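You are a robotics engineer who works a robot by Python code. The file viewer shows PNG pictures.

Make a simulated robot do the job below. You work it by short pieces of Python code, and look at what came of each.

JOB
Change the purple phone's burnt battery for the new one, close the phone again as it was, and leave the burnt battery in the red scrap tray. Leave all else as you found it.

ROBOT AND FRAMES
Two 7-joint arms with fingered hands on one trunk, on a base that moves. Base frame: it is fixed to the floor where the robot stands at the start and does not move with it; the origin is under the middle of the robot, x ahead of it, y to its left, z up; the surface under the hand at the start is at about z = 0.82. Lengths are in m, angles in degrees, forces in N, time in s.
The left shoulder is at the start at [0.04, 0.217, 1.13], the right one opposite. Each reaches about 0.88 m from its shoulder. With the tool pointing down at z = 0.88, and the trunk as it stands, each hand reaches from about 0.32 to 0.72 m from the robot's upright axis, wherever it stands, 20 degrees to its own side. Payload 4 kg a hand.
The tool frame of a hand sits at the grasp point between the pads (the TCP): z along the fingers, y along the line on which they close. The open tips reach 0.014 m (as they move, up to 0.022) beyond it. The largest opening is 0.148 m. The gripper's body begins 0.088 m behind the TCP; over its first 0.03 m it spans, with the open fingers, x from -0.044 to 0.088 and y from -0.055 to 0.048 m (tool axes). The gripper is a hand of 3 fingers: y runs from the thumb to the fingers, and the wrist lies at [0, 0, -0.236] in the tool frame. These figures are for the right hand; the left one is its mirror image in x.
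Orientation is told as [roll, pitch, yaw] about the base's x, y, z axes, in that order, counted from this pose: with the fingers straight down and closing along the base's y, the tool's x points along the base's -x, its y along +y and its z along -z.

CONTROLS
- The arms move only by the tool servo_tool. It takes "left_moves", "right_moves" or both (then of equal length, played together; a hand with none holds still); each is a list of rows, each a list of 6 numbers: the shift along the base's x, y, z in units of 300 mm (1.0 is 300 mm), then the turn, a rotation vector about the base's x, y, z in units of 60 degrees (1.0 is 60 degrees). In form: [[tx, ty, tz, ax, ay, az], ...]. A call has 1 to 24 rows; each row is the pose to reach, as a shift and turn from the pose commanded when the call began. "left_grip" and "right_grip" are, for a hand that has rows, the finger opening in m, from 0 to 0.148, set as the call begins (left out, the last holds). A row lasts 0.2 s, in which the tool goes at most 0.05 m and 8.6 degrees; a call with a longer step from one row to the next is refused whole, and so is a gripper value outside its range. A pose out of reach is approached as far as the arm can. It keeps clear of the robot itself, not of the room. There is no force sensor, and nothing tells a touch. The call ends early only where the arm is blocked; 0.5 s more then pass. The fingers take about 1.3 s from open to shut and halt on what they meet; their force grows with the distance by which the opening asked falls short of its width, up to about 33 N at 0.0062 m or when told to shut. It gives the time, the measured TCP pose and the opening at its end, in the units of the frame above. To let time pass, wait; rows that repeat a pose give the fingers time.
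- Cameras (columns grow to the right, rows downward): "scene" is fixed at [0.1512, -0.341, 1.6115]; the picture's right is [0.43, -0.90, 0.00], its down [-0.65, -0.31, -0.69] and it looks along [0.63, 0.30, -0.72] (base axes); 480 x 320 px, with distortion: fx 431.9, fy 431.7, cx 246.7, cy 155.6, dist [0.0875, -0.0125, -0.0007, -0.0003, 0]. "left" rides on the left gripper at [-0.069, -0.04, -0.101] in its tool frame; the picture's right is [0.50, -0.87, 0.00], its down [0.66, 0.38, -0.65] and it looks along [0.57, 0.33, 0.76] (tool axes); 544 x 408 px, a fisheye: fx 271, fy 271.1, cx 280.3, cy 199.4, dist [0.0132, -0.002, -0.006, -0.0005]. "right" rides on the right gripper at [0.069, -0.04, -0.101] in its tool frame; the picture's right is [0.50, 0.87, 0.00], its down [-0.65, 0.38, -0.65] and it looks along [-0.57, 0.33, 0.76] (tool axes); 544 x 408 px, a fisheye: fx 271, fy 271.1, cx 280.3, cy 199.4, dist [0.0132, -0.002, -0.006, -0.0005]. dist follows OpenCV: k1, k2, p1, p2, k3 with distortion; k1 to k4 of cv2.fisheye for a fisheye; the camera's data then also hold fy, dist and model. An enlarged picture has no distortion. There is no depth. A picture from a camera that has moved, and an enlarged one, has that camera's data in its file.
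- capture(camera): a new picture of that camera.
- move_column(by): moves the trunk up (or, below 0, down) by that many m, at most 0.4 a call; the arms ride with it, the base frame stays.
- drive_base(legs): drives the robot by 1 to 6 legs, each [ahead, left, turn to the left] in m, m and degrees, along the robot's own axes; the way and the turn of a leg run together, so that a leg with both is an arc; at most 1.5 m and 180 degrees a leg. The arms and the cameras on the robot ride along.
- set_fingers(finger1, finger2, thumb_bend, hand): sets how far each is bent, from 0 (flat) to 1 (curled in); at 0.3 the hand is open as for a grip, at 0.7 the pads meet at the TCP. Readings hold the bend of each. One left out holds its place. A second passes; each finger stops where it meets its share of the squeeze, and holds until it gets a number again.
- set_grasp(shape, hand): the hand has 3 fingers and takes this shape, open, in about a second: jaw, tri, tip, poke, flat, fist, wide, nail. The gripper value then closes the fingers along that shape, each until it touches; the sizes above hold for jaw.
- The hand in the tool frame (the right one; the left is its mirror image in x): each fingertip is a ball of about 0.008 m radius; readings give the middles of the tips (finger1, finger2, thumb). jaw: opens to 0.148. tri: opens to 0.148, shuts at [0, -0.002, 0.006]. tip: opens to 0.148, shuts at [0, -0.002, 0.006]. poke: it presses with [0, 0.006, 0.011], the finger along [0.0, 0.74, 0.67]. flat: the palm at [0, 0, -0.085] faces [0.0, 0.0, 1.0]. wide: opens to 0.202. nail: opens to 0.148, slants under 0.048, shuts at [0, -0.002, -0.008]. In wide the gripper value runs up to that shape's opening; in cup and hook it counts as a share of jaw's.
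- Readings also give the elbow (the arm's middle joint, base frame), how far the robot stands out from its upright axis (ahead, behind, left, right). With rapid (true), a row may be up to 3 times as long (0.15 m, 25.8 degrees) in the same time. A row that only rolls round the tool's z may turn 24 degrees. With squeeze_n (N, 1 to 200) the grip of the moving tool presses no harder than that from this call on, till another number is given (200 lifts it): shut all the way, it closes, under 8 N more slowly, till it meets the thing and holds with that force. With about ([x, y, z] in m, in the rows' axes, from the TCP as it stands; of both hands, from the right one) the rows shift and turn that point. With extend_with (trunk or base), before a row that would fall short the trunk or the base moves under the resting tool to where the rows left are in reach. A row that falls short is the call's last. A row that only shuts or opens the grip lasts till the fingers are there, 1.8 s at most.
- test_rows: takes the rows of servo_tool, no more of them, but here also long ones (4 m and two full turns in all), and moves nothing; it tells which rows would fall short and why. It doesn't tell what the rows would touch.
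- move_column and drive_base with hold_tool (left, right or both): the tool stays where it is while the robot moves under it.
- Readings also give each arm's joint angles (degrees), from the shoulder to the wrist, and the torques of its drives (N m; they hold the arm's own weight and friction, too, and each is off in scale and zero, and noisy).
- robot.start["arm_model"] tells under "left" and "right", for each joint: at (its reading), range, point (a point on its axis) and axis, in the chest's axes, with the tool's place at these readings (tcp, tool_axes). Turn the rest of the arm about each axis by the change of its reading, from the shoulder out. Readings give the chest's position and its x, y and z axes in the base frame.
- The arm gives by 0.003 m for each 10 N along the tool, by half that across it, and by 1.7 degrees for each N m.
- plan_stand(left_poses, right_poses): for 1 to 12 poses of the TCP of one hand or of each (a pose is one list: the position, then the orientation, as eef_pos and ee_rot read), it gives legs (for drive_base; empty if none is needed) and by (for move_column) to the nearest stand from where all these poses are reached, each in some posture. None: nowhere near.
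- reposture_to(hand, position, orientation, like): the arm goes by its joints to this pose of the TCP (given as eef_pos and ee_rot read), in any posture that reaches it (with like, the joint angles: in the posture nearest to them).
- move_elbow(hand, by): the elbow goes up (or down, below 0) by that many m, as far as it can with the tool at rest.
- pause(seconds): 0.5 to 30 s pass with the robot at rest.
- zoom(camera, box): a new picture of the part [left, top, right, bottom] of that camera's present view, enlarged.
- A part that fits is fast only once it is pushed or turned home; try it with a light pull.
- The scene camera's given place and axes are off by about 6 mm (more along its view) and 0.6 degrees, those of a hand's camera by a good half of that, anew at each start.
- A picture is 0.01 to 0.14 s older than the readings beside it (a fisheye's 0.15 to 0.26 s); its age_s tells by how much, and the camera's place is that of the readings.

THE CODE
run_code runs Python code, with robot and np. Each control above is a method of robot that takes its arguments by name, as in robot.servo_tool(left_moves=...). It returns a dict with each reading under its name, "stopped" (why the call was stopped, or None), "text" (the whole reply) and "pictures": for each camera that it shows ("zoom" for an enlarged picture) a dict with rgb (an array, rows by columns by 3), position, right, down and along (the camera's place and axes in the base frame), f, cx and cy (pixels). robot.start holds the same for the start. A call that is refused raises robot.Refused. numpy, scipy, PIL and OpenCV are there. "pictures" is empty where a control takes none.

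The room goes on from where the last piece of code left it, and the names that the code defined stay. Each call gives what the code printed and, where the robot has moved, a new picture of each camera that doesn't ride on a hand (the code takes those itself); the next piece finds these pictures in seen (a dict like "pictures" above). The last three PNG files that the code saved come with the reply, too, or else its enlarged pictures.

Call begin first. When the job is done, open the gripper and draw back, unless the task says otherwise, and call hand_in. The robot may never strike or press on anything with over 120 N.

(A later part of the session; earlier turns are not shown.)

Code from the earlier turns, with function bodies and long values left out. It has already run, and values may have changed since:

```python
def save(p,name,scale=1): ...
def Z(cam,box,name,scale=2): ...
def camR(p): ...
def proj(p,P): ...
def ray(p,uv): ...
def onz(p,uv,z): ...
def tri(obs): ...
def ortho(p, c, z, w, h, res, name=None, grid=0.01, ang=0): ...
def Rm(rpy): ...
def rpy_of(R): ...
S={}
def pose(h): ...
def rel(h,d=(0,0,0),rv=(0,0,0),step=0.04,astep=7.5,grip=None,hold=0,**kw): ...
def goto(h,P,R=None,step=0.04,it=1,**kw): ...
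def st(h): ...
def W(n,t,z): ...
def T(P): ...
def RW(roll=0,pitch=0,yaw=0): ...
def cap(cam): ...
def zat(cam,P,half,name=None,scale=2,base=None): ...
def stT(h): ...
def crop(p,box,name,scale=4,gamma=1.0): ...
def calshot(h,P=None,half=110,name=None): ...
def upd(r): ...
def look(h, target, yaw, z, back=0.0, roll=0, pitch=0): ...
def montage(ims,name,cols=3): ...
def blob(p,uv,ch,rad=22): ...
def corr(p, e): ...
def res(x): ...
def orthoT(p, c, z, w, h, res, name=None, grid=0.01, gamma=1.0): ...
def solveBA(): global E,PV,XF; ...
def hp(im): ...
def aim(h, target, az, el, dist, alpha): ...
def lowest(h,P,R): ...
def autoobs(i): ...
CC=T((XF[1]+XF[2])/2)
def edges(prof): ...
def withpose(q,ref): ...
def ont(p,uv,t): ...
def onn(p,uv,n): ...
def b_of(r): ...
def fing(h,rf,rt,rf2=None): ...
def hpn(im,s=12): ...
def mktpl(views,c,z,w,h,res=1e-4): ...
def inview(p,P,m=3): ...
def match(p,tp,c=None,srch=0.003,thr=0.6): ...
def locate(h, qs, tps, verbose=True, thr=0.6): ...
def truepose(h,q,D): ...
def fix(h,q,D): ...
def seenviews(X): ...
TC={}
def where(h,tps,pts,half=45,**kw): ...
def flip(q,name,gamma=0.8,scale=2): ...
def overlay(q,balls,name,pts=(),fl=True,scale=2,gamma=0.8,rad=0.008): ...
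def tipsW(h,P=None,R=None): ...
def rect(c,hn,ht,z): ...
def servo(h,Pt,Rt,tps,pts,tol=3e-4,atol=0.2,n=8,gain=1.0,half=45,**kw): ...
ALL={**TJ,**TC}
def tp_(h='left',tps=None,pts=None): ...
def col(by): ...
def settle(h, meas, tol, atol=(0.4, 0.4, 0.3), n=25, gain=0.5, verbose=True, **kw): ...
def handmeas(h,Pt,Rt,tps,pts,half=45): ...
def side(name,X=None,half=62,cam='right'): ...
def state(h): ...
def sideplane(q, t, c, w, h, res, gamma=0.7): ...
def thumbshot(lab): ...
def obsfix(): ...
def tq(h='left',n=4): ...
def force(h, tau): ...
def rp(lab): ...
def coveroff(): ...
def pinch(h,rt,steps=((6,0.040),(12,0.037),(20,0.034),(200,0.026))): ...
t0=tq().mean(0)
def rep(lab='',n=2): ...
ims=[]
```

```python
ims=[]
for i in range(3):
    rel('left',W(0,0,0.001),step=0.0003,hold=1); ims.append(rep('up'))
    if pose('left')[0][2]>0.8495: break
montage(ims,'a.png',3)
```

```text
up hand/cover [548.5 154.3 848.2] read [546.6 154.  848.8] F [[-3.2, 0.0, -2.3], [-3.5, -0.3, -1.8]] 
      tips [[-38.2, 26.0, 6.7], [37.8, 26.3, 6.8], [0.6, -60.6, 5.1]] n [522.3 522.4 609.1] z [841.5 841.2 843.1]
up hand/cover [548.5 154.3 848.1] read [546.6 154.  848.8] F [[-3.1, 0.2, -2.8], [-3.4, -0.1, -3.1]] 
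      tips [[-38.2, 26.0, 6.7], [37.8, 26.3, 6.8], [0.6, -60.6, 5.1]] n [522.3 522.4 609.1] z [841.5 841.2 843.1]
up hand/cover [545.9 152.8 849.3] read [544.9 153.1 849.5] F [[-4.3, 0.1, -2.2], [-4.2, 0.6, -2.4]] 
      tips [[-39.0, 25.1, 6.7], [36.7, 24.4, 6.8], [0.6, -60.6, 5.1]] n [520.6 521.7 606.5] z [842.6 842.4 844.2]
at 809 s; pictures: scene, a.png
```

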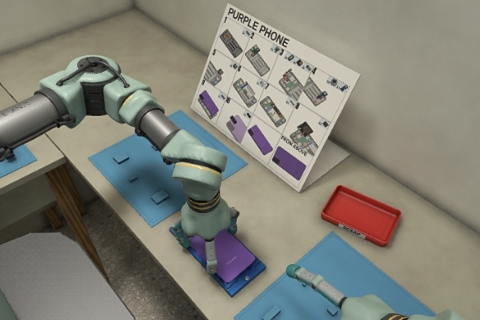

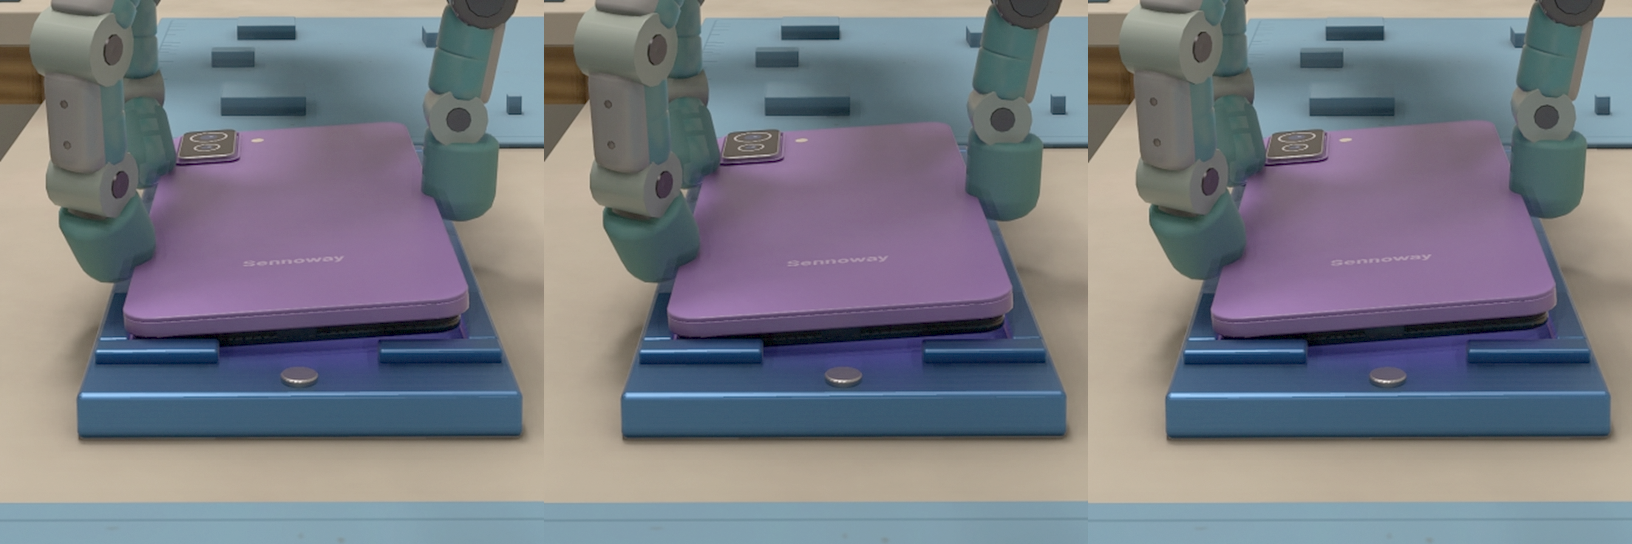

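```python
rel('left',W(-0.003,0,-0.005),step=0.001,hold=1)
rel('left',squeeze_n=8); upd(robot.set_fingers(thumb_bend=float(b_of(0.062)),hand='left'))
fing('left',0.054,0.078); upd(robot.pause(seconds=0.5)); side('a.png',half=52)
rel('left',W(0,0,0.07),step=0.015)
goto('left',W(0.616,CC[1],0.92),RW(0,0,90))
upd(robot.set_grasp(shape='wide',hand='left')); upd(robot.pause(seconds=0.5))
def tips(h='left'):
    t=np.array(S[h+'_fingertips'])*1000; print(S[h+'_shape'],t.round(1).tolist(),'r',np.hypot(t[:,0],t[:,1]).round(1),S[h+'_bend'],S[h+'_grip_width'])
tips()
for g in (0.195,0.19,0.18,0.17,0.16,0.202):
    rel('left',grip=g,hold=2); tips()
save(cap('left'),'b.png',2)
for b in (0.3,0.2,0.1):
    upd(robot.set_fingers(finger1=b,finger2=b,hand='left')); tips()
upd(robot.set_grasp(shape='wide',hand='left'))
```

```text
tips [[-46.1, 27.6, 6.2], [45.9, 28.2, 5.7], [-0.6, -73.1, 7.6]] r [53.7 53.9 73.1] [0.46, 0.45, 0.36] 0.0946
wide [[-93.8, 54.6, -11.0], [94.1, 54.3, -10.8], [-0.5, -109.0, -14.3]] r [108.5 108.6 109. ] [0.06, 0.06, 0.0] 0.1998
wide [[-92.0, 52.5, -9.5], [91.9, 53.1, -9.5], [0.3, -104.6, -11.6]] r [105.9 106.1 104.6] [0.08, 0.09, 0.02] 0.1958
wide [[-88.4, 51.3, -7.3], [89.1, 52.1, -8.1], [-0.2, -103.6, -9.3]] r [102.2 103.2 103.6] [0.12, 0.12, 0.06] 0.1894
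wide [[-85.3, 49.1, -4.0], [84.1, 48.9, -4.0], [-0.2, -97.1, -4.9]] r [98.4 97.3 97.1] [0.17, 0.17, 0.12] 0.1806
wide [[-81.1, 47.0, -1.6], [80.4, 46.9, -1.0], [0.9, -92.5, -1.0]] r [93.7 93.1 92.5] [0.21, 0.21, 0.15] 0.1696
wide [[-75.8, 44.4, 2.3], [76.2, 44.4, 3.0], [-0.6, -86.4, 1.7]] r [87.8 88.2 86.4] [0.26, 0.25, 0.22] 0.1588
wide [[-95.2, 55.6, -12.1], [95.1, 55.3, -11.7], [0.3, -109.4, -13.9]] r [110.2 110.  109.4] [0.04, 0.05, 0.0] 0.2017
fingers [[-74.7, 43.1, 4.1], [74.6, 43.0, 3.9], [0.3, -109.4, -13.9]] r [ 86.2  86.1 109.4] [0.27, 0.26, 0.0] 0.1553
fingers [[-81.5, 47.4, 0.3], [80.7, 46.9, -0.2], [0.3, -109.4, -13.9]] r [ 94.3  93.3 109.4] [0.2, 0.2, 0.0] 0.1611
fingers [[-90.6, 51.3, -6.3], [89.7, 51.7, -6.1], [0.3, -109.4, -13.9]] r [104.1 103.5 109.4] [0.11, 0.11, 0.0] 0.1693
at 830 s; pictures: scene, a.png, b.png
```

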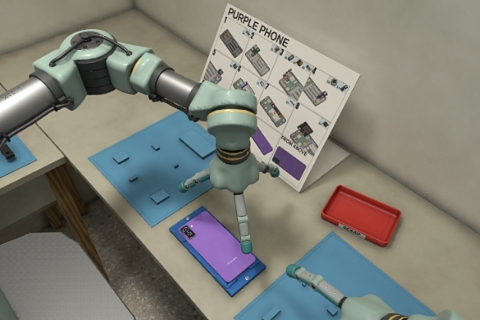

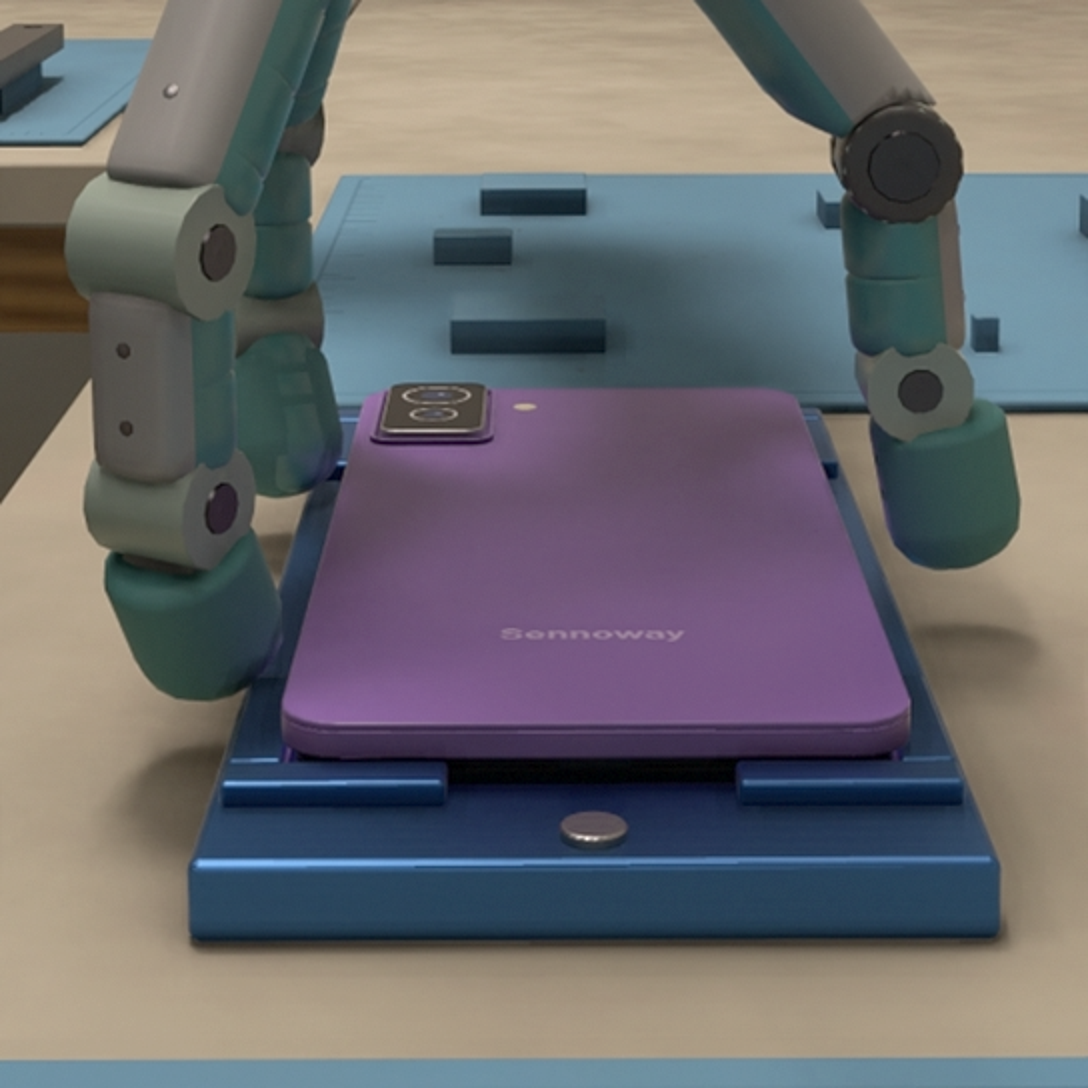

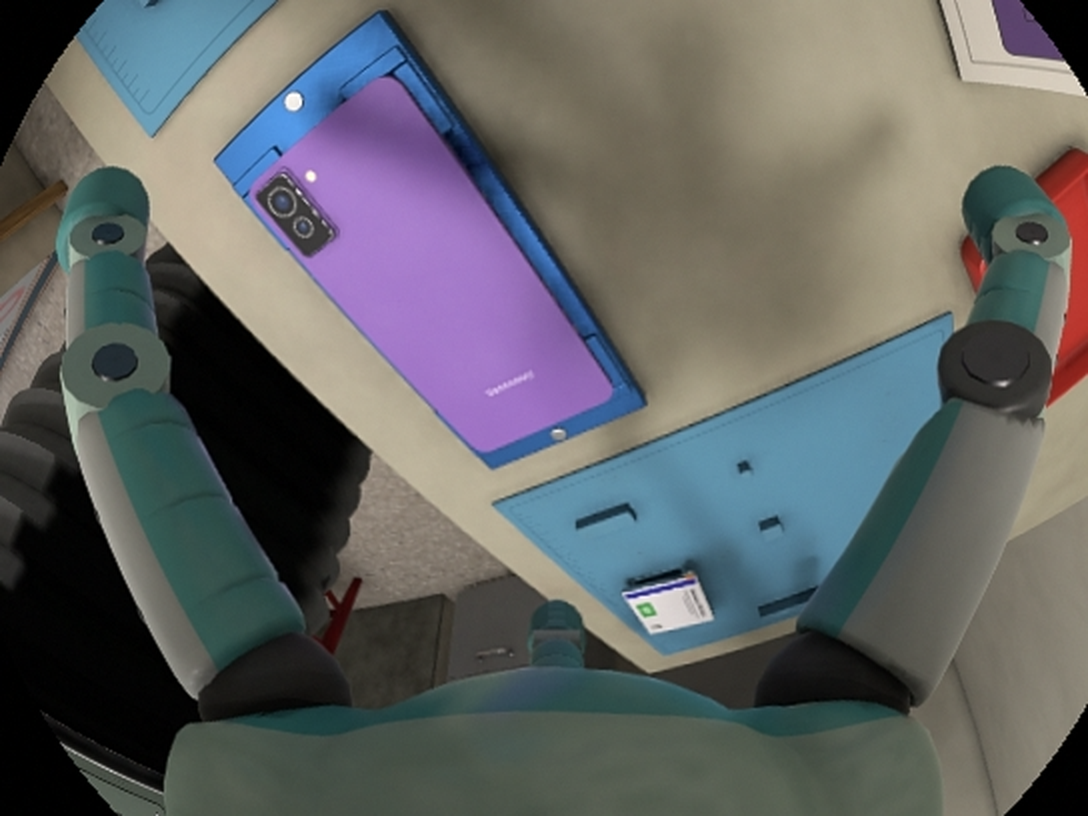

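```python
upd(robot.set_fingers(finger1=0.03,finger2=0.03,hand='left')); tips()
goto('left',W(0.6113,CC[1],0.850),RW(0,0,90),step=0.02); upd(robot.pause(seconds=0.5))
ok,(P,R,D,p,qs)=settle('left',handmeas('left',W(0.6113,CC[1],0.838),RW(0,0,90),TC,[XF[0],XF[3]]),np.array([1.5e-3,1e-3,1e-3]),gain=0.4,n=10,squeeze_n=6)
ok,(P,R,D,p,qs)=settle('left',handmeas('left',W(0.6113,CC[1],0.8305),RW(0,0,90),TC,[XF[0],XF[3]]),np.array([1.2e-3,8e-4,5e-4]),gain=0.4,n=20,squeeze_n=6)
t0=tq().mean(0); ims=[rep('open')]
for sq,b in ((6,0.20),(12,0.22),(20,0.24)):
    rel('left',squeeze_n=sq); upd(robot.set_fingers(finger1=b,finger2=b,hand='left')); ims.append(rep('%dN'%sq))
montage(ims,'a.png',2); save(cap('left'),'b.png',2)
```

```text
fingers [[-100.3, 57.9, -17.2], [96.8, 56.9, -12.7], [0.3, -109.4, -13.9]] r [115.8 112.3 109.4] [0.0, 0.02, 0.0] 0.1798
0 err [  1.12  -1.33 -11.15] [ 0.01  0.   -0.34] 
9 err [ 0.1  -1.24 -0.54] [-0.02  0.04 -0.15] 
0 err [ 0.1  -1.24 -8.04] [-0.02  0.04 -0.15] 
4 err [-0.47  0.74 -0.18] [-0.1  -0.11 -0.17] OK
open hand/cover [611.7 152.7 830.7] read [612.4 152.7 831. ] F [[-0.1, -0.0, -0.9], [-0.1, 0.0, 0.1]] 
      tips [[-96.1, 54.9, -12.6], [96.8, 56.9, -12.7], [0.3, -109.4, -13.9]] n [556.5 555.1 721.1] z [843.5 843.3 844.3]
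6N hand/cover [611.  153.8 831.6] read [611.4 153.4 831.1] F [[1.1, -0.2, -2.1], [0.9, -0.5, -1.7]] 
      tips [[-89.6, 52.9, -7.2], [90.0, 51.9, -7.3], [0.3, -109.4, -13.9]] n [557.9 559.4 720.5] z [839.1 839.  845. ]
12N hand/cover [610.7 153.7 832.1] read [611.1 153.3 831.6] F [[2.0, -0.3, -3.1], [2.0, -0.2, -3.1]] 
      tips [[-89.8, 51.0, -5.4], [89.2, 51.2, -6.2], [0.3, -109.4, -13.9]] n [559.5 559.8 720.2] z [837.9 838.5 845.4]
20N hand/cover [610.  153.4 833.5] read [610.6 153.2 833.5] F [[3.2, -0.7, -5.5], [3.3, -0.2, -5.1]] 
      tips [[-90.1, 50.0, -5.3], [88.7, 49.7, -5.1], [0.3, -109.4, -13.9]] n [559.6 560.8 719.5] z [839.3 839.1 846.2]
at 861 s; pictures: scene, a.png, b.png
```

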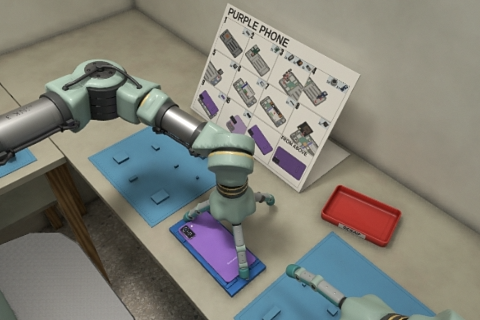

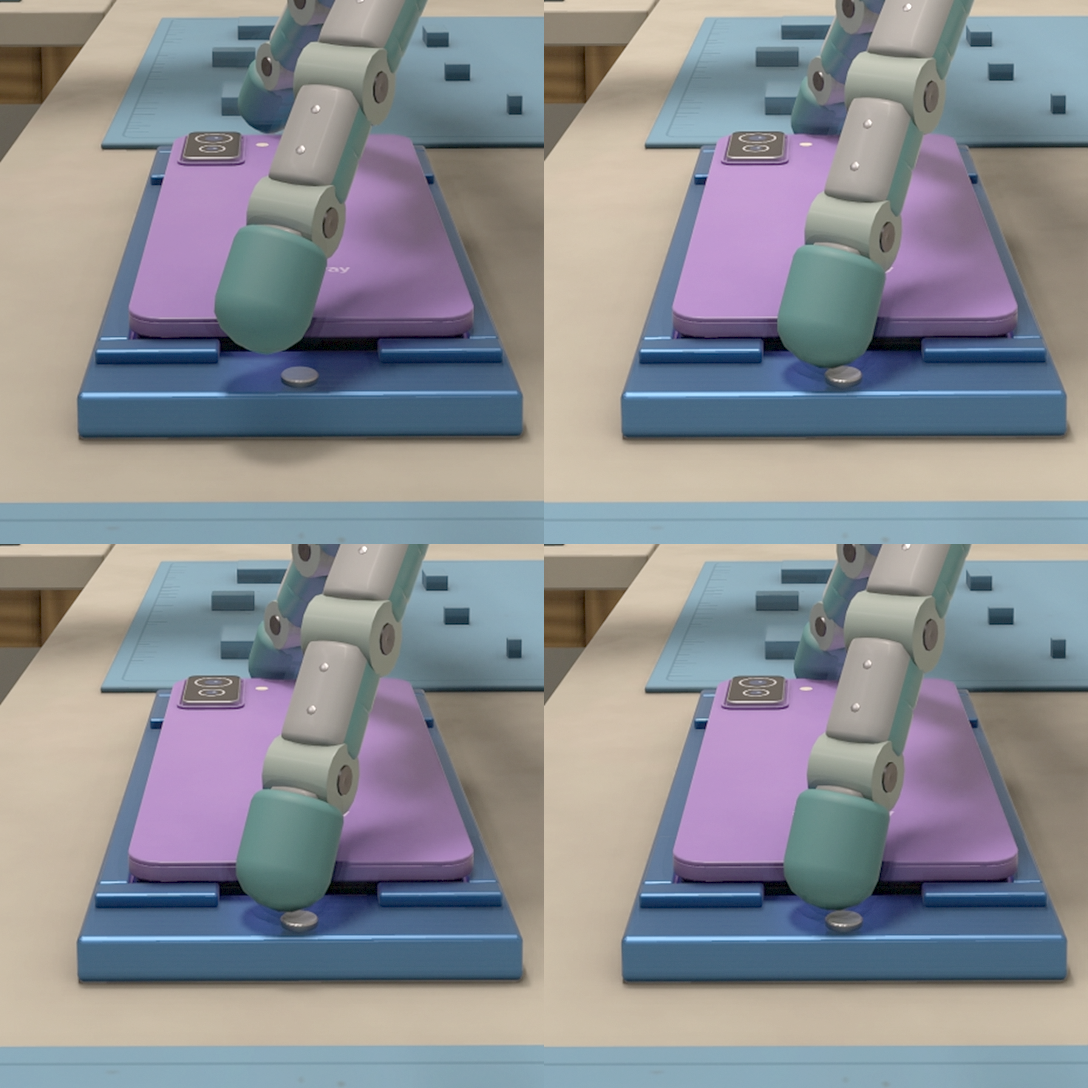

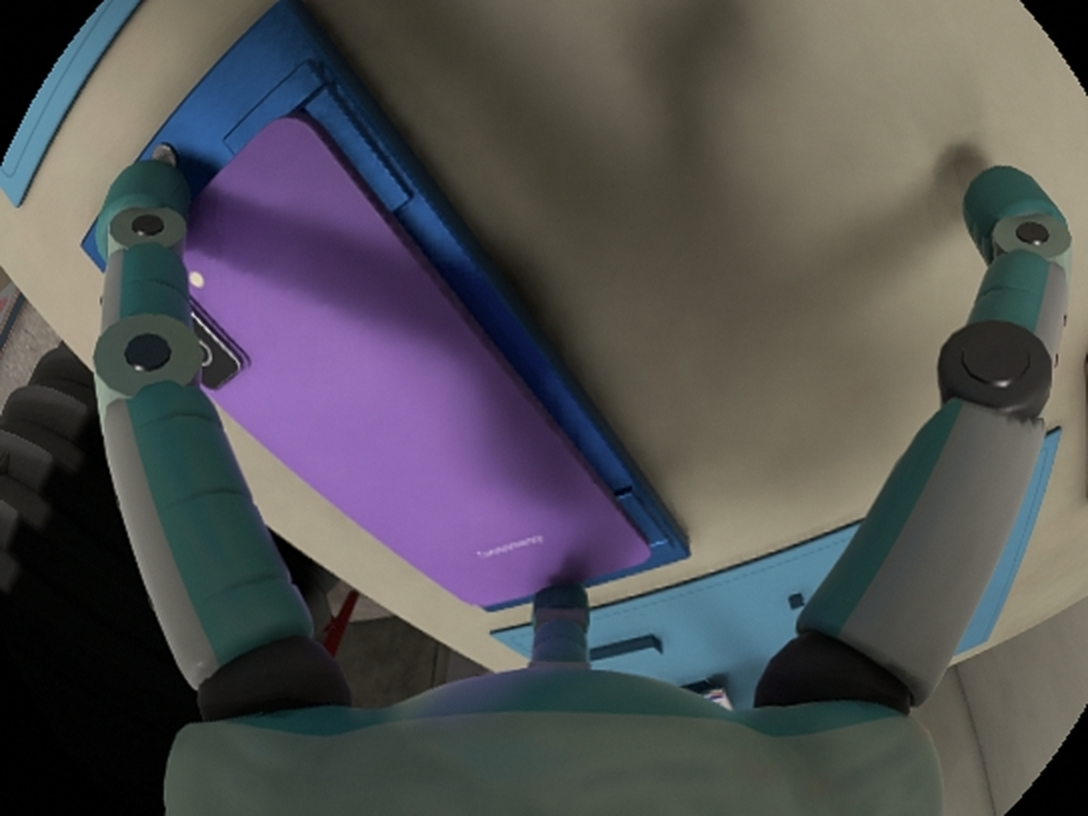

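```python
ims=[]
rel('left',squeeze_n=200); upd(robot.set_fingers(finger1=0.28,finger2=0.28,hand='left')); ims.append(rep('full'))
def F(): return force('left',np.array(S['left_joint torques'])-t0)
for i in range(5):
    if F()[0]<1.0: break
    rel('left',W(-0.002,0,0.0007),step=0.0005,hold=1); im=rep('shift')
ims.append(im)
for i in range(7):
    rel('left',W(0,0,0.001),step=0.0003,hold=1); ims.append(rep('up'))
    t=np.array(S['left_fingertips'])
    if (t[1,0]-t[0,0])/2<0.087 or pose('left')[0][2]>0.8375: break
montage(ims,'a.png',3)
```

```text
full hand/cover [610.  153.6 833.5] read [610.5 153.3 833.4] F [[3.6, -0.4, -5.6], [3.5, -0.2, -4.6]] 
      tips [[-90.1, 49.2, -5.8], [88.3, 48.9, -5.1], [0.3, -109.4, -13.9]] n [560.4 561.6 719.6] z [839.7 839.3 846.2]
shift hand/cover [610.3 153.8 834.4] read [610.7 154.  834.1] F [[2.2, -0.8, -4.2], [2.3, -1.0, -5.0]] 
      tips [[-89.7, 50.0, -5.8], [88.3, 48.9, -5.1], [0.3, -109.4, -13.9]] n [560.1 561.7 719.8] z [840.4 840.2 847.3]
shift hand/cover [607.8 153.8 834.4] read [608.7 153.8 834. ] F [[0.4, -1.0, -4.0], [0.3, -0.8, -3.8]] 
      tips [[-89.9, 47.5, -4.9], [88.7, 48.0, -3.8], [0.3, -109.4, -13.9]] n [560.1 560.1 717.3] z [839.4 839.  847.2]
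up hand/cover [607.5 154.3 834.8] read [608.1 153.9 834.7] F [[-0.2, 0.3, -2.1], [-0.1, 0.6, -2.9]] 
      tips [[-88.9, 47.8, -5.1], [88.7, 48.0, -3.8], [0.3, -109.4, -13.9]] n [559.4 559.9 717. ] z [840.1 839.3 847.7]
up hand/cover [607.7 154.1 835.1] read [608.3 153.7 835. ] F [[0.3, -0.5, -1.5], [0.3, 0.0, -2.6]] 
      tips [[-88.9, 47.8, -5.1], [87.9, 47.7, -4.1], [0.3, -109.4, -13.9]] n [559.6 560.3 717.1] z [840.3 839.4 848.5]
up hand/cover [606.7 153.3 834.5] read [607.9 153.9 834.9] F [[-0.0, 0.5, -1.8], [0.1, 0.6, -1.7]] 
      tips [[-88.9, 47.8, -5.1], [87.9, 47.7, -4.1], [0.3, -109.4, -13.9]] n [558.7 559.3 716.2] z [839.6 839.  848. ]
up hand/cover [607.2 153.2 836.7] read [608.6 153.6 837.1] F [[0.6, -0.0, -0.7], [0.9, -0.3, -2.6]] 
      tips [[-88.9, 47.8, -5.1], [87.5, 46.6, -3.9], [0.3, -109.4, -13.9]] n [559.2 560.8 716.7] z [841.9 840.8 850.1]
up hand/cover [608.  152.8 838.7] read [608.2 153.3 838.1] F [[0.4, -0.1, -3.6], [0.4, 0.2, -3.2]] 
      tips [[-88.4, 48.2, -4.4], [87.1, 46.6, -4.0], [0.3, -109.4, -13.9]] n [559.3 561.9 717.5] z [843.3 843.4 851.6]
at 878 s; pictures: scene, a.png
```

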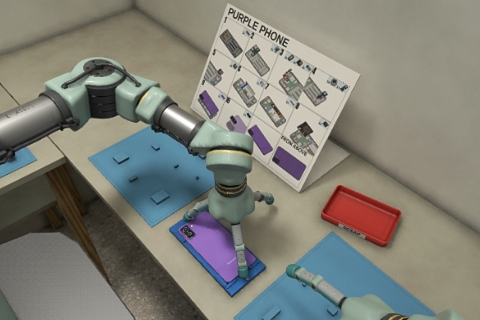

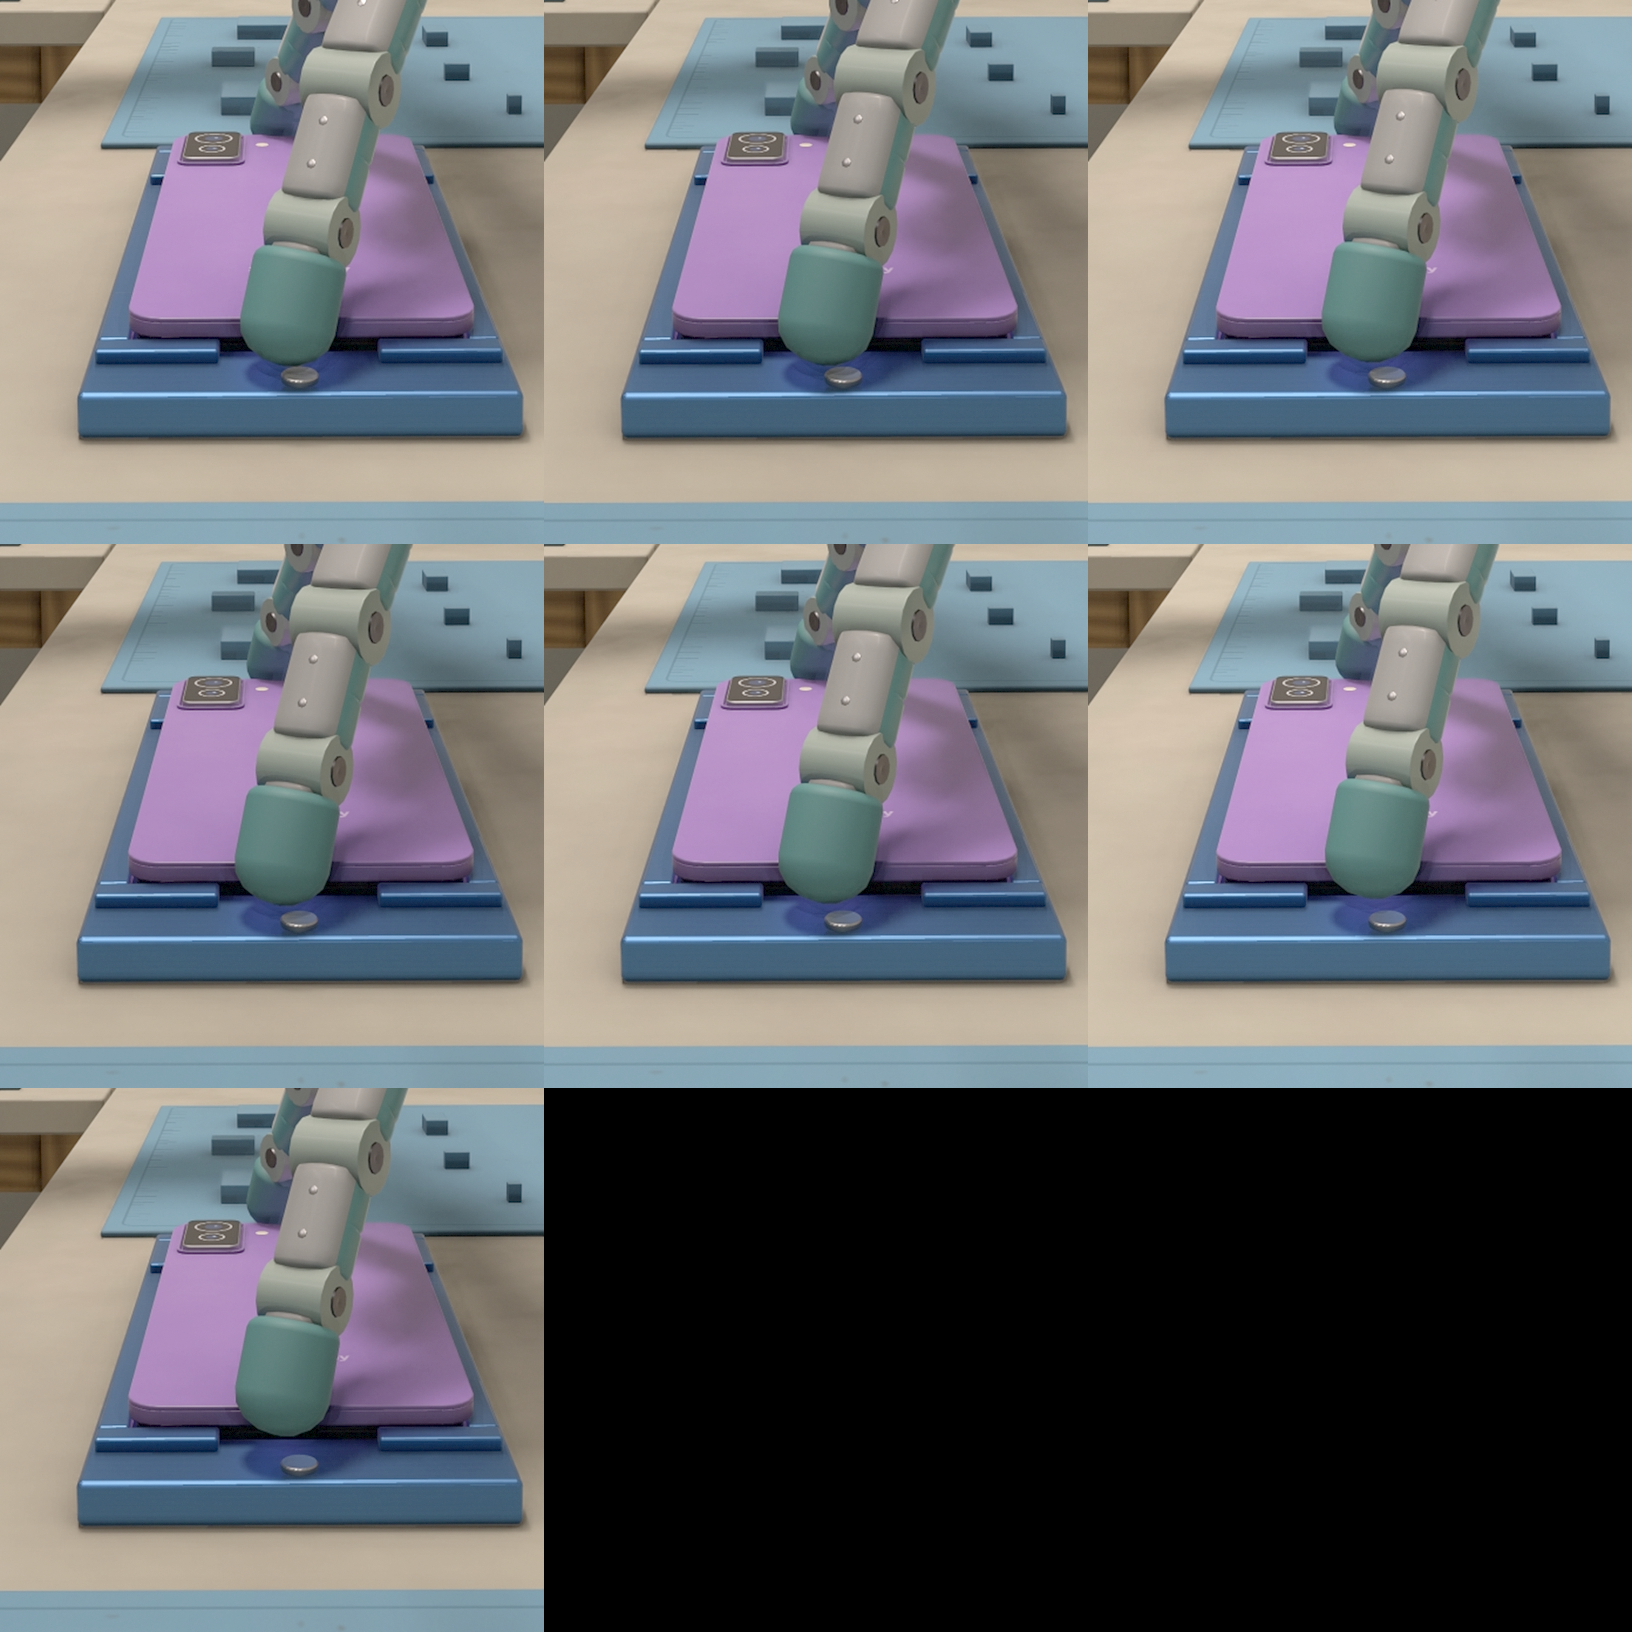

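```python
upd(robot.set_fingers(finger1=0.06,finger2=0.06,hand='left')); rel('left',W(0,0,0.05),step=0.015)
upd(robot.set_grasp(shape='jaw',hand='left'))
goto('left',W(0.535,CC[1],0.89),RW(0,0,90)); fing('left',0.064,0.082)
goto('left',W(0.535,CC[1],0.856),RW(0,0,90),step=0.02); upd(robot.pause(seconds=0.5))
ims=[]
for z,sq in ((0.8475,4),(0.8460,4),(0.8450,4)):
    ok,(P,R,D,p,qs)=settle('left',handmeas('left',W(0.533,CC[1],z),RW(0,0,90),ALL,[XF[0],XF[3]]),np.array([1.5e-3,3e-3,3.5e-4]),gain=0.4,n=15,squeeze_n=sq)
    t0=tq(n=2).mean(0)
    upd(robot.set_fingers(thumb_bend=float(b_of(0.066)),hand='left')); rep('thumb')
    q=zat('right',W(0.606,0.153,0.840),18); ims.append(((np.asarray(q['rgb'])/255.)**0.6*255).astype(np.uint8)[::-1,::-1])
    print(coveroff()[2])
    upd(robot.set_fingers(thumb_bend=float(b_of(0.082)),hand='left'))
montage(ims,'a.png',3)
```

```text
tips [[-56.9, 33.0, 6.1], [57.3, 33.2, 6.5], [0.1, -81.5, 6.6]] r [65.8 66.2 81.5] [0.39, 0.39, 0.32] 0.1129
0 err [-1.27  1.81 -7.76] [-0.14 -0.2   0.34] 
14 err [-0.42 -1.68 -0.96] [-0.3  -0.02  0.07] 
thumb hand/cover [533.3 155.3 848.4] read [534.  154.4 847.8] F [[-0.0, -0.1, -1.1], [-0.2, -0.1, -0.2]] 
      tips [[-56.9, 33.0, 6.1], [57.3, 33.2, 6.5], [0.4, -74.6, 4.7]] n [500.4 500.  607.9] z [842.6 841.6 843.6]
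{'flash': array([ 0.62, -0.87]), 'logo': array([ 0.78, -0.22])}
0 err [-3.06 -2.08 -1.84] [-0.32  0.18  0.01] 
4 err [-0.16 -0.35  0.13] [-0.1   0.07 -0.14] OK
thumb hand/cover [533.5 153.7 845.7] read [532.1 153.2 845.7] F [[0.1, -0.0, 0.9], [0.2, 0.4, -1.0]] 
      tips [[-56.9, 33.0, 6.1], [57.3, 33.2, 6.5], [0.0, -84.2, 4.6]] n [500.4 500.4 617.7] z [839.6 839.  841.2]
{'flash': array([-1.55, -0.49]), 'logo': array([-1.34, -0.42])}
0 err [-0.83 -0.18 -0.7 ] [-0.1   0.08 -0.13] 
2 err [-1.07 -1.52  0.28] [-0.13  0.06 -0.11] OK
thumb hand/cover [534.  155.  844.7] read [533.  153.7 845.4] F [[-0.1, 0.3, 1.5], [-0.1, -0.1, 0.7]] 
      tips [[-56.9, 33.0, 6.1], [57.3, 33.2, 6.5], [-0.4, -84.8, 3.3]] n [500.8 500.9 618.8] z [838.7 838.  841.5]
{'flash': array([-1.26, -1.26]), 'logo': array([-0.97, -2.  ])}
at 924 s; pictures: scene, a.png
```

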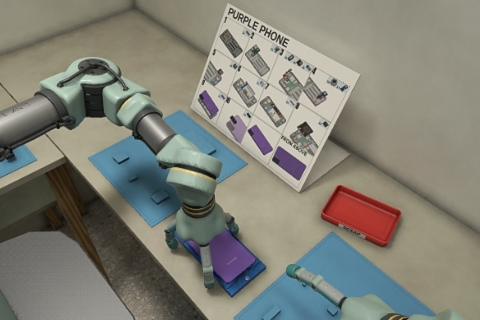

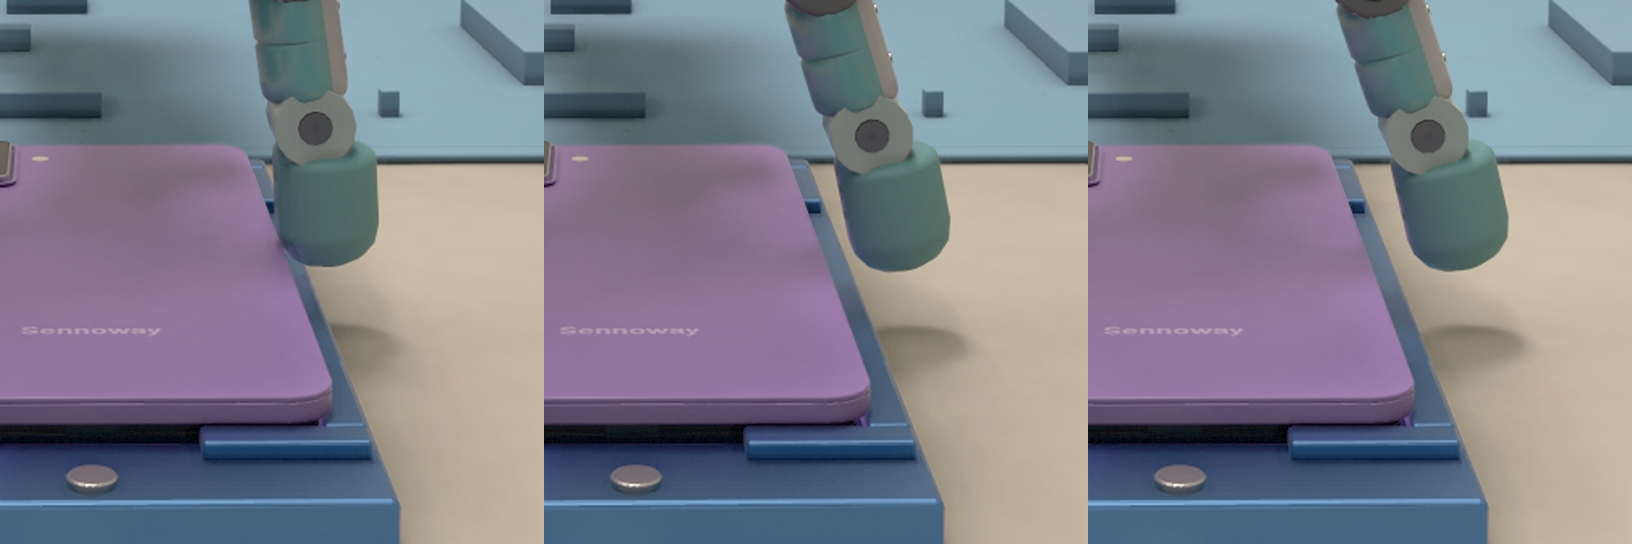

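```python
rel('left',W(0,0,0.006),step=0.003); fing('left',0.052,0.080)
ok,(P,R,D,p,qs)=settle('left',handmeas('left',W(0.5390,CC[1],0.8452),RW(0,0,90),TC,[XF[0],XF[3]]),np.array([1e-3,1.5e-3,4e-4]),gain=0.4,n=20,squeeze_n=6)
t0=tq().mean(0); ims=[]
upd(robot.set_fingers(finger1=float(b_of(0.040)),finger2=float(b_of(0.040)),thumb_bend=float(b_of(0.064)),hand='left')); ims.append(rep('6'))
for sq,rt in ((12,0.060),(22,0.058),(200,0.056)):
    rel('left',squeeze_n=sq); upd(robot.set_fingers(thumb_bend=float(b_of(rt)),hand='left')); ims.append(rep('%dN'%sq))
montage(ims,'a.png',2)
```

```text
tips [[-45.7, 24.9, 5.6], [45.9, 25.8, 5.8], [-0.2, -79.5, 5.7]] r [52.  52.7 79.5] [0.46, 0.46, 0.33] 0.1013
0 err [ 5.27  0.49 -5.49] [-0.1   0.07 -0.09] 
3 err [ 0.98 -0.6   0.09] [-0.06  0.08 -0.02] OK
6 hand/cover [539.5 153.  846.1] read [538.5 152.6 846.5] F [[-1.0, -0.4, -0.3], [-2.0, 0.2, 0.5]] 
      tips [[-36.0, 20.7, 6.1], [34.9, 20.9, 5.1], [0.2, -69.2, 6.3]] n [518.8 518.7 608.8] z [840.  840.9 839.8]
12N hand/cover [537.9 152.  849.6] read [537.8 151.6 848.5] F [[-0.7, -0.5, -7.6], [-0.9, -0.5, -8.1]] 
      tips [[-36.1, 21.7, 6.5], [36.0, 20.3, 6.3], [-0.2, -63.1, 6.4]] n [516.6 517.4 601.1] z [842.5 843.3 844.1]
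22N hand/cover [539.9 153.4 850.4] read [539.4 153.2 850.9] F [[-3.6, 0.1, -10.1], [-3.4, -0.4, -10.8]] 
      tips [[-36.0, 19.9, 7.6], [35.5, 20.1, 5.8], [0.1, -57.2, 8.3]] n [520.4 519.7 597.3] z [842.1 844.5 843.3]
200N hand/cover [543.1 151.8 850. ] read [542.8 151.2 850.3] F [[-9.3, -0.2, -6.1], [-9.1, 0.3, -5.6]] 
      tips [[-35.9, 21.8, 5.8], [36.0, 21.6, 6.6], [0.0, -52.6, 6.5]] n [521.5 521.4 595.8] z [843.9 843.6 843.9]
at 944 s; pictures: scene, a.png
```

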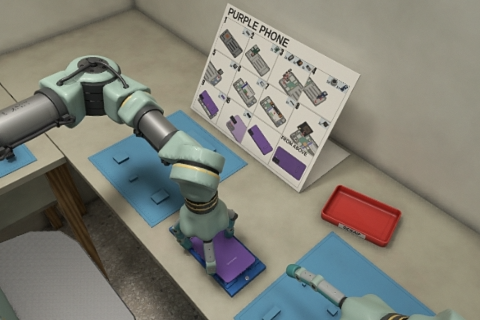

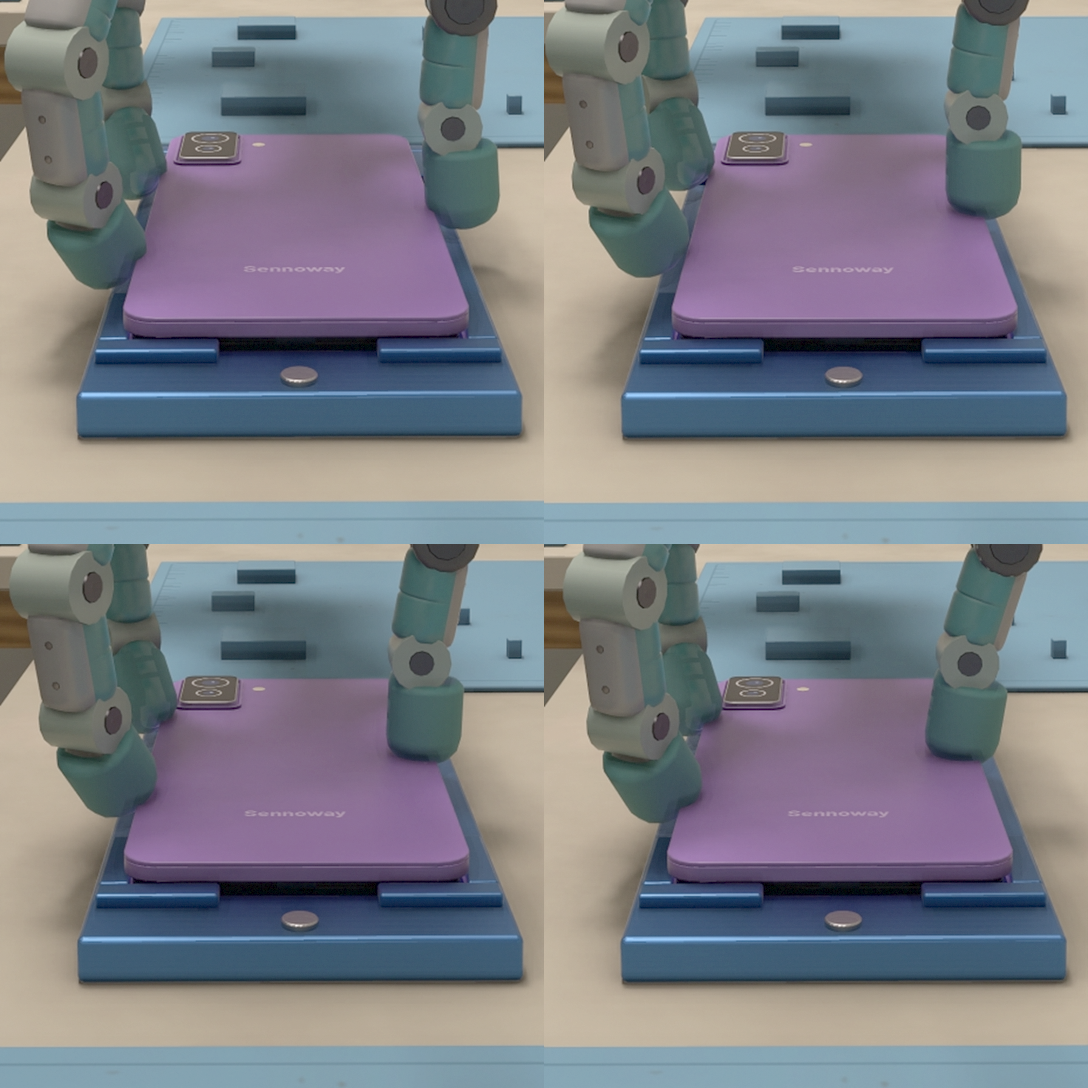

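```python
rel('left',squeeze_n=8); fing('left',0.054,0.070); rel('left',W(0,0,0.014),step=0.005); upd(robot.pause(seconds=0.5))
print(coveroff()[2]); 
fing('left',0.082,0.060)
upd(robot.set_fingers(finger1=0.1,finger2=0.1,hand='left'))
goto('left',W(0.5035,0.125,0.858),RW(0,0,90),step=0.02); upd(robot.pause(seconds=0.6))
t0=tq().mean(0); ims=[]
def thumbside(X,half=18):
    q=zat('right',X,half); return ((np.asarray(q['rgb'])/255.)**0.6*255).astype(np.uint8)[::-1,::-1]
for i in range(10):
    o=[]
    for k in range(2): upd(robot.pause(seconds=0.5)); o.append(F().round(1).tolist())
    P,R,D,p,qs=where('left',ALL,[XF[0],XF[3]],verbose=False); print('  F',o,'thumb',(T(tipsW('left',P,R)[2])*1000).round(1),S['left_fingertips'][2])
    ims.append(thumbside(W(0.5635,0.125,0.846))[100:400,140:400])
    if F()[2]<-9: break
    rel('left',W(0,0,-0.0013),hold=1)
rel('left',W(0,0,0.015),step=0.005)
montage(ims,'a.png',5)
```

```text
tips [[-45.8, 27.0, 6.5], [47.2, 27.4, 5.9], [-0.8, -61.1, 5.3]] r [53.2 54.6 61.1] [0.45, 0.45, 0.44] 0.0843
{'flash': array([ 0.07, -0.08]), 'logo': array([0.29, 0.22])}
tips [[-55.6, 31.7, 7.6], [56.5, 32.4, 7.1], [-0.2, -62.5, 6.0]] r [64.  65.1 62.5] [0.39, 0.39, 0.41] 0.094
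true [502.94 125.29 858.5 ] [ 0.1   0.1  89.92] read [502.9 125.3 858.5]
  F [[-0.0, -0.1, -0.8], [0.1, 0.4, -1.1]] thumb [554.1 125.  860.5] [0.0002, -0.0512, -0.0021]
true [502.98 126.27 857.5 ] [ 0.1   0.1  89.92] read [503.  126.3 857.5]
  F [[-0.2, 0.2, 0.8], [0.1, 0.1, 0.2]] thumb [549.1 126.7 860.1] [-0.0005, -0.0461, -0.0027]
true [502.7  125.62 855.2 ] [ 0.1   0.1  89.92] read [502.7 125.6 855.2]
  F [[0.1, -0.0, -0.4], [-0.1, -0.1, -0.1]] thumb [550.  125.1 857.6] [0.0005, -0.0473, -0.0025]
true [501.58 125.72 852.9 ] [ 0.1   0.1  89.92] read [501.6 125.7 852.9]
  F [[-0.1, -0.0, -1.8], [0.0, 0.2, 0.5]] thumb [549.5 125.9 855.5] [-0.0002, -0.0479, -0.0027]
true [501.99 125.23 852.3 ] [ 0.1   0.1  89.92] read [502.  125.2 852.3]
  F [[0.0, 0.3, -0.6], [0.2, 0.3, -0.3]] thumb [548.9 124.4 854.4] [0.0008, -0.0469, -0.0022]
true [502.01 125.99 850.3 ] [ 0.1   0.1  89.92] read [502.  126.  850.3]
  F [[-0.4, 0.1, 1.2], [-0.1, 0.2, -0.5]] thumb [549.5 126.2 851.8] [-0.0003, -0.0475, -0.0016]
true [500.69 125.79 850.6 ] [ 0.1   0.1  89.92] read [500.7 125.8 850.6]
  F [[-0.1, 0.1, 0.8], [-0.0, 0.1, -0.7]] thumb [548.2 126.5 853.7] [-0.0008, -0.0475, -0.0032]
true [502.04 125.99 850.14] [ 0.1   0.1  89.91] read [502.1 126.  850.1]
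  F [[-0.1, -0.2, 0.4], [0.0, 0.1, -0.0]] thumb [549.9 125.7 852.5] [0.0002, -0.0479, -0.0025]
true [502.2  125.53 848.4 ] [ 0.1   0.1  89.92] read [502.2 125.5 848.4]
  F [[-0.1, 0.2, 0.6], [0.0, 0.3, -0.2]] thumb [550.2 125.4 851.3] [0.0001, -0.048, -0.003]
true [502.14 127.01 847.5 ] [ 0.1   0.1  89.92] read [502.1 127.  847.5]
  F [[-0.2, -0.2, 0.3], [0.1, 0.4, 0.4]] thumb [548.8 126.8 849.7] [0.0002, -0.0467, -0.0023]
at 976 s; pictures: scene, a.png
```

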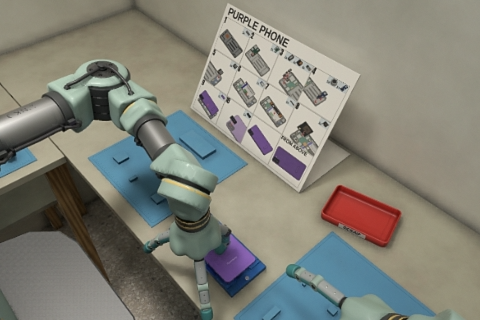

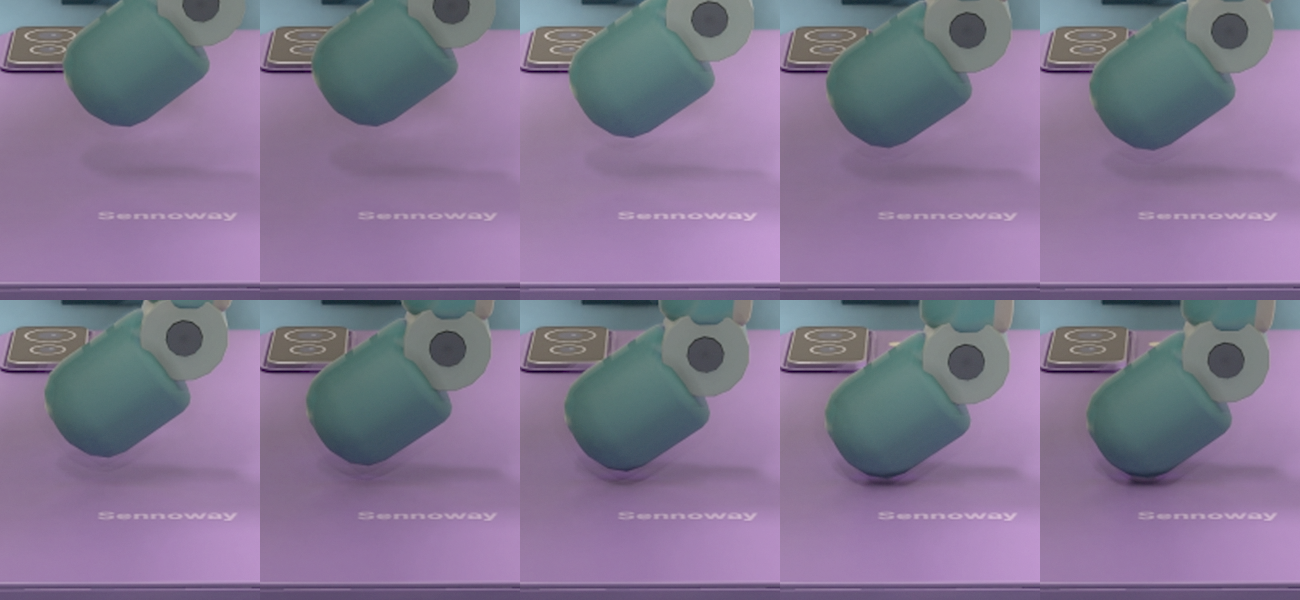

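```python
rel('left',W(0,0,0.02),step=0.01)
upd(robot.set_grasp(shape='wide',hand='left')); rel('left',squeeze_n=200); upd(robot.set_fingers(thumb_bend=float(b_of(0.072)),hand='left')); upd(robot.pause(seconds=1)); tips()
goto('left',W(0.492,0.135,0.859),RW(0,0,90),step=0.02); upd(robot.pause(seconds=0.6))
t0=tq().mean(0); ims=[]
for i in range(12):
    o=[]
    for k in range(2): upd(robot.pause(seconds=0.5)); o.append(F().round(1).tolist())
    print('  F',o,'thumb',(T(tipsW('left')[2])*1000).round(1),S['left_fingertips'][2])
    ims.append(thumbside(W(0.5635,0.135,0.846))[100:400,140:400])
    if F()[2]<-10: break
    rel('left',W(0,0,-0.0013),hold=1)
rel('left',W(0,0,0.015),step=0.005)
montage(ims,'a.png',6)
```

```text
fingers [[-96.5, 55.9, -12.7], [94.3, 54.1, -12.6], [-0.3, -88.0, 2.6]] r [111.5 108.7  88. ] [0.03, 0.04, 0.08] 0.1582
  F [[-0.1, -0.1, -0.1], [-0.1, -0.2, 0.4]] thumb [575.7 135.4 857.2] [0.0004, -0.0831, 0.0042]
  F [[-0.4, -0.6, 0.6], [-0.4, -0.4, 0.2]] thumb [575.9 134.5 855.3] [0.0004, -0.0831, 0.0042]
  F [[-0.4, -0.2, 0.7], [-0.3, -0.3, 0.6]] thumb [576.  134.8 853.3] [0.0004, -0.0831, 0.0042]
  F [[-0.0, -0.0, -0.5], [-0.1, -0.1, -0.5]] thumb [576.1 134.7 853.3] [0.0004, -0.0831, 0.0042]
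  F [[-0.2, -0.3, 0.1], [-0.0, -0.1, 0.0]] thumb [575.4 134.3 851.2] [0.0004, -0.0831, 0.0042]
  F [[-0.2, -0.1, 0.4], [-0.2, 0.0, -0.6]] thumb [573.5 134.1 850.1] [0.0004, -0.0831, 0.0042]
  F [[-0.4, -0.3, -0.3], [0.1, -0.1, 1.5]] thumb [574.6 132.8 847.9] [0.0004, -0.0831, 0.0042]
  F [[0.1, 0.1, -0.3], [-0.3, -0.0, -0.1]] thumb [574.3 133.7 846.8] [0.0004, -0.0831, 0.0042]
  F [[-0.2, -0.2, -0.8], [-0.3, -0.1, -0.3]] thumb [575.6 134.2 846.6] [0.0004, -0.0831, 0.0042]
  F [[-0.1, 0.1, -0.3], [-0.2, -0.2, 0.3]] thumb [583.6 134.9 849.5] [0.0003, -0.0919, -0.0003]
  F [[-0.2, -0.3, 0.3], [0.0, -0.3, 0.0]] thumb [583.7 134.4 847.6] [0.0003, -0.0919, -0.0003]
  F [[-0.3, 0.1, 0.5], [-0.2, -0.1, -1.3]] thumb [584.5 134.4 846.3] [0.0003, -0.0919, -0.0003]
at 1004 s; pictures: scene, a.png
```

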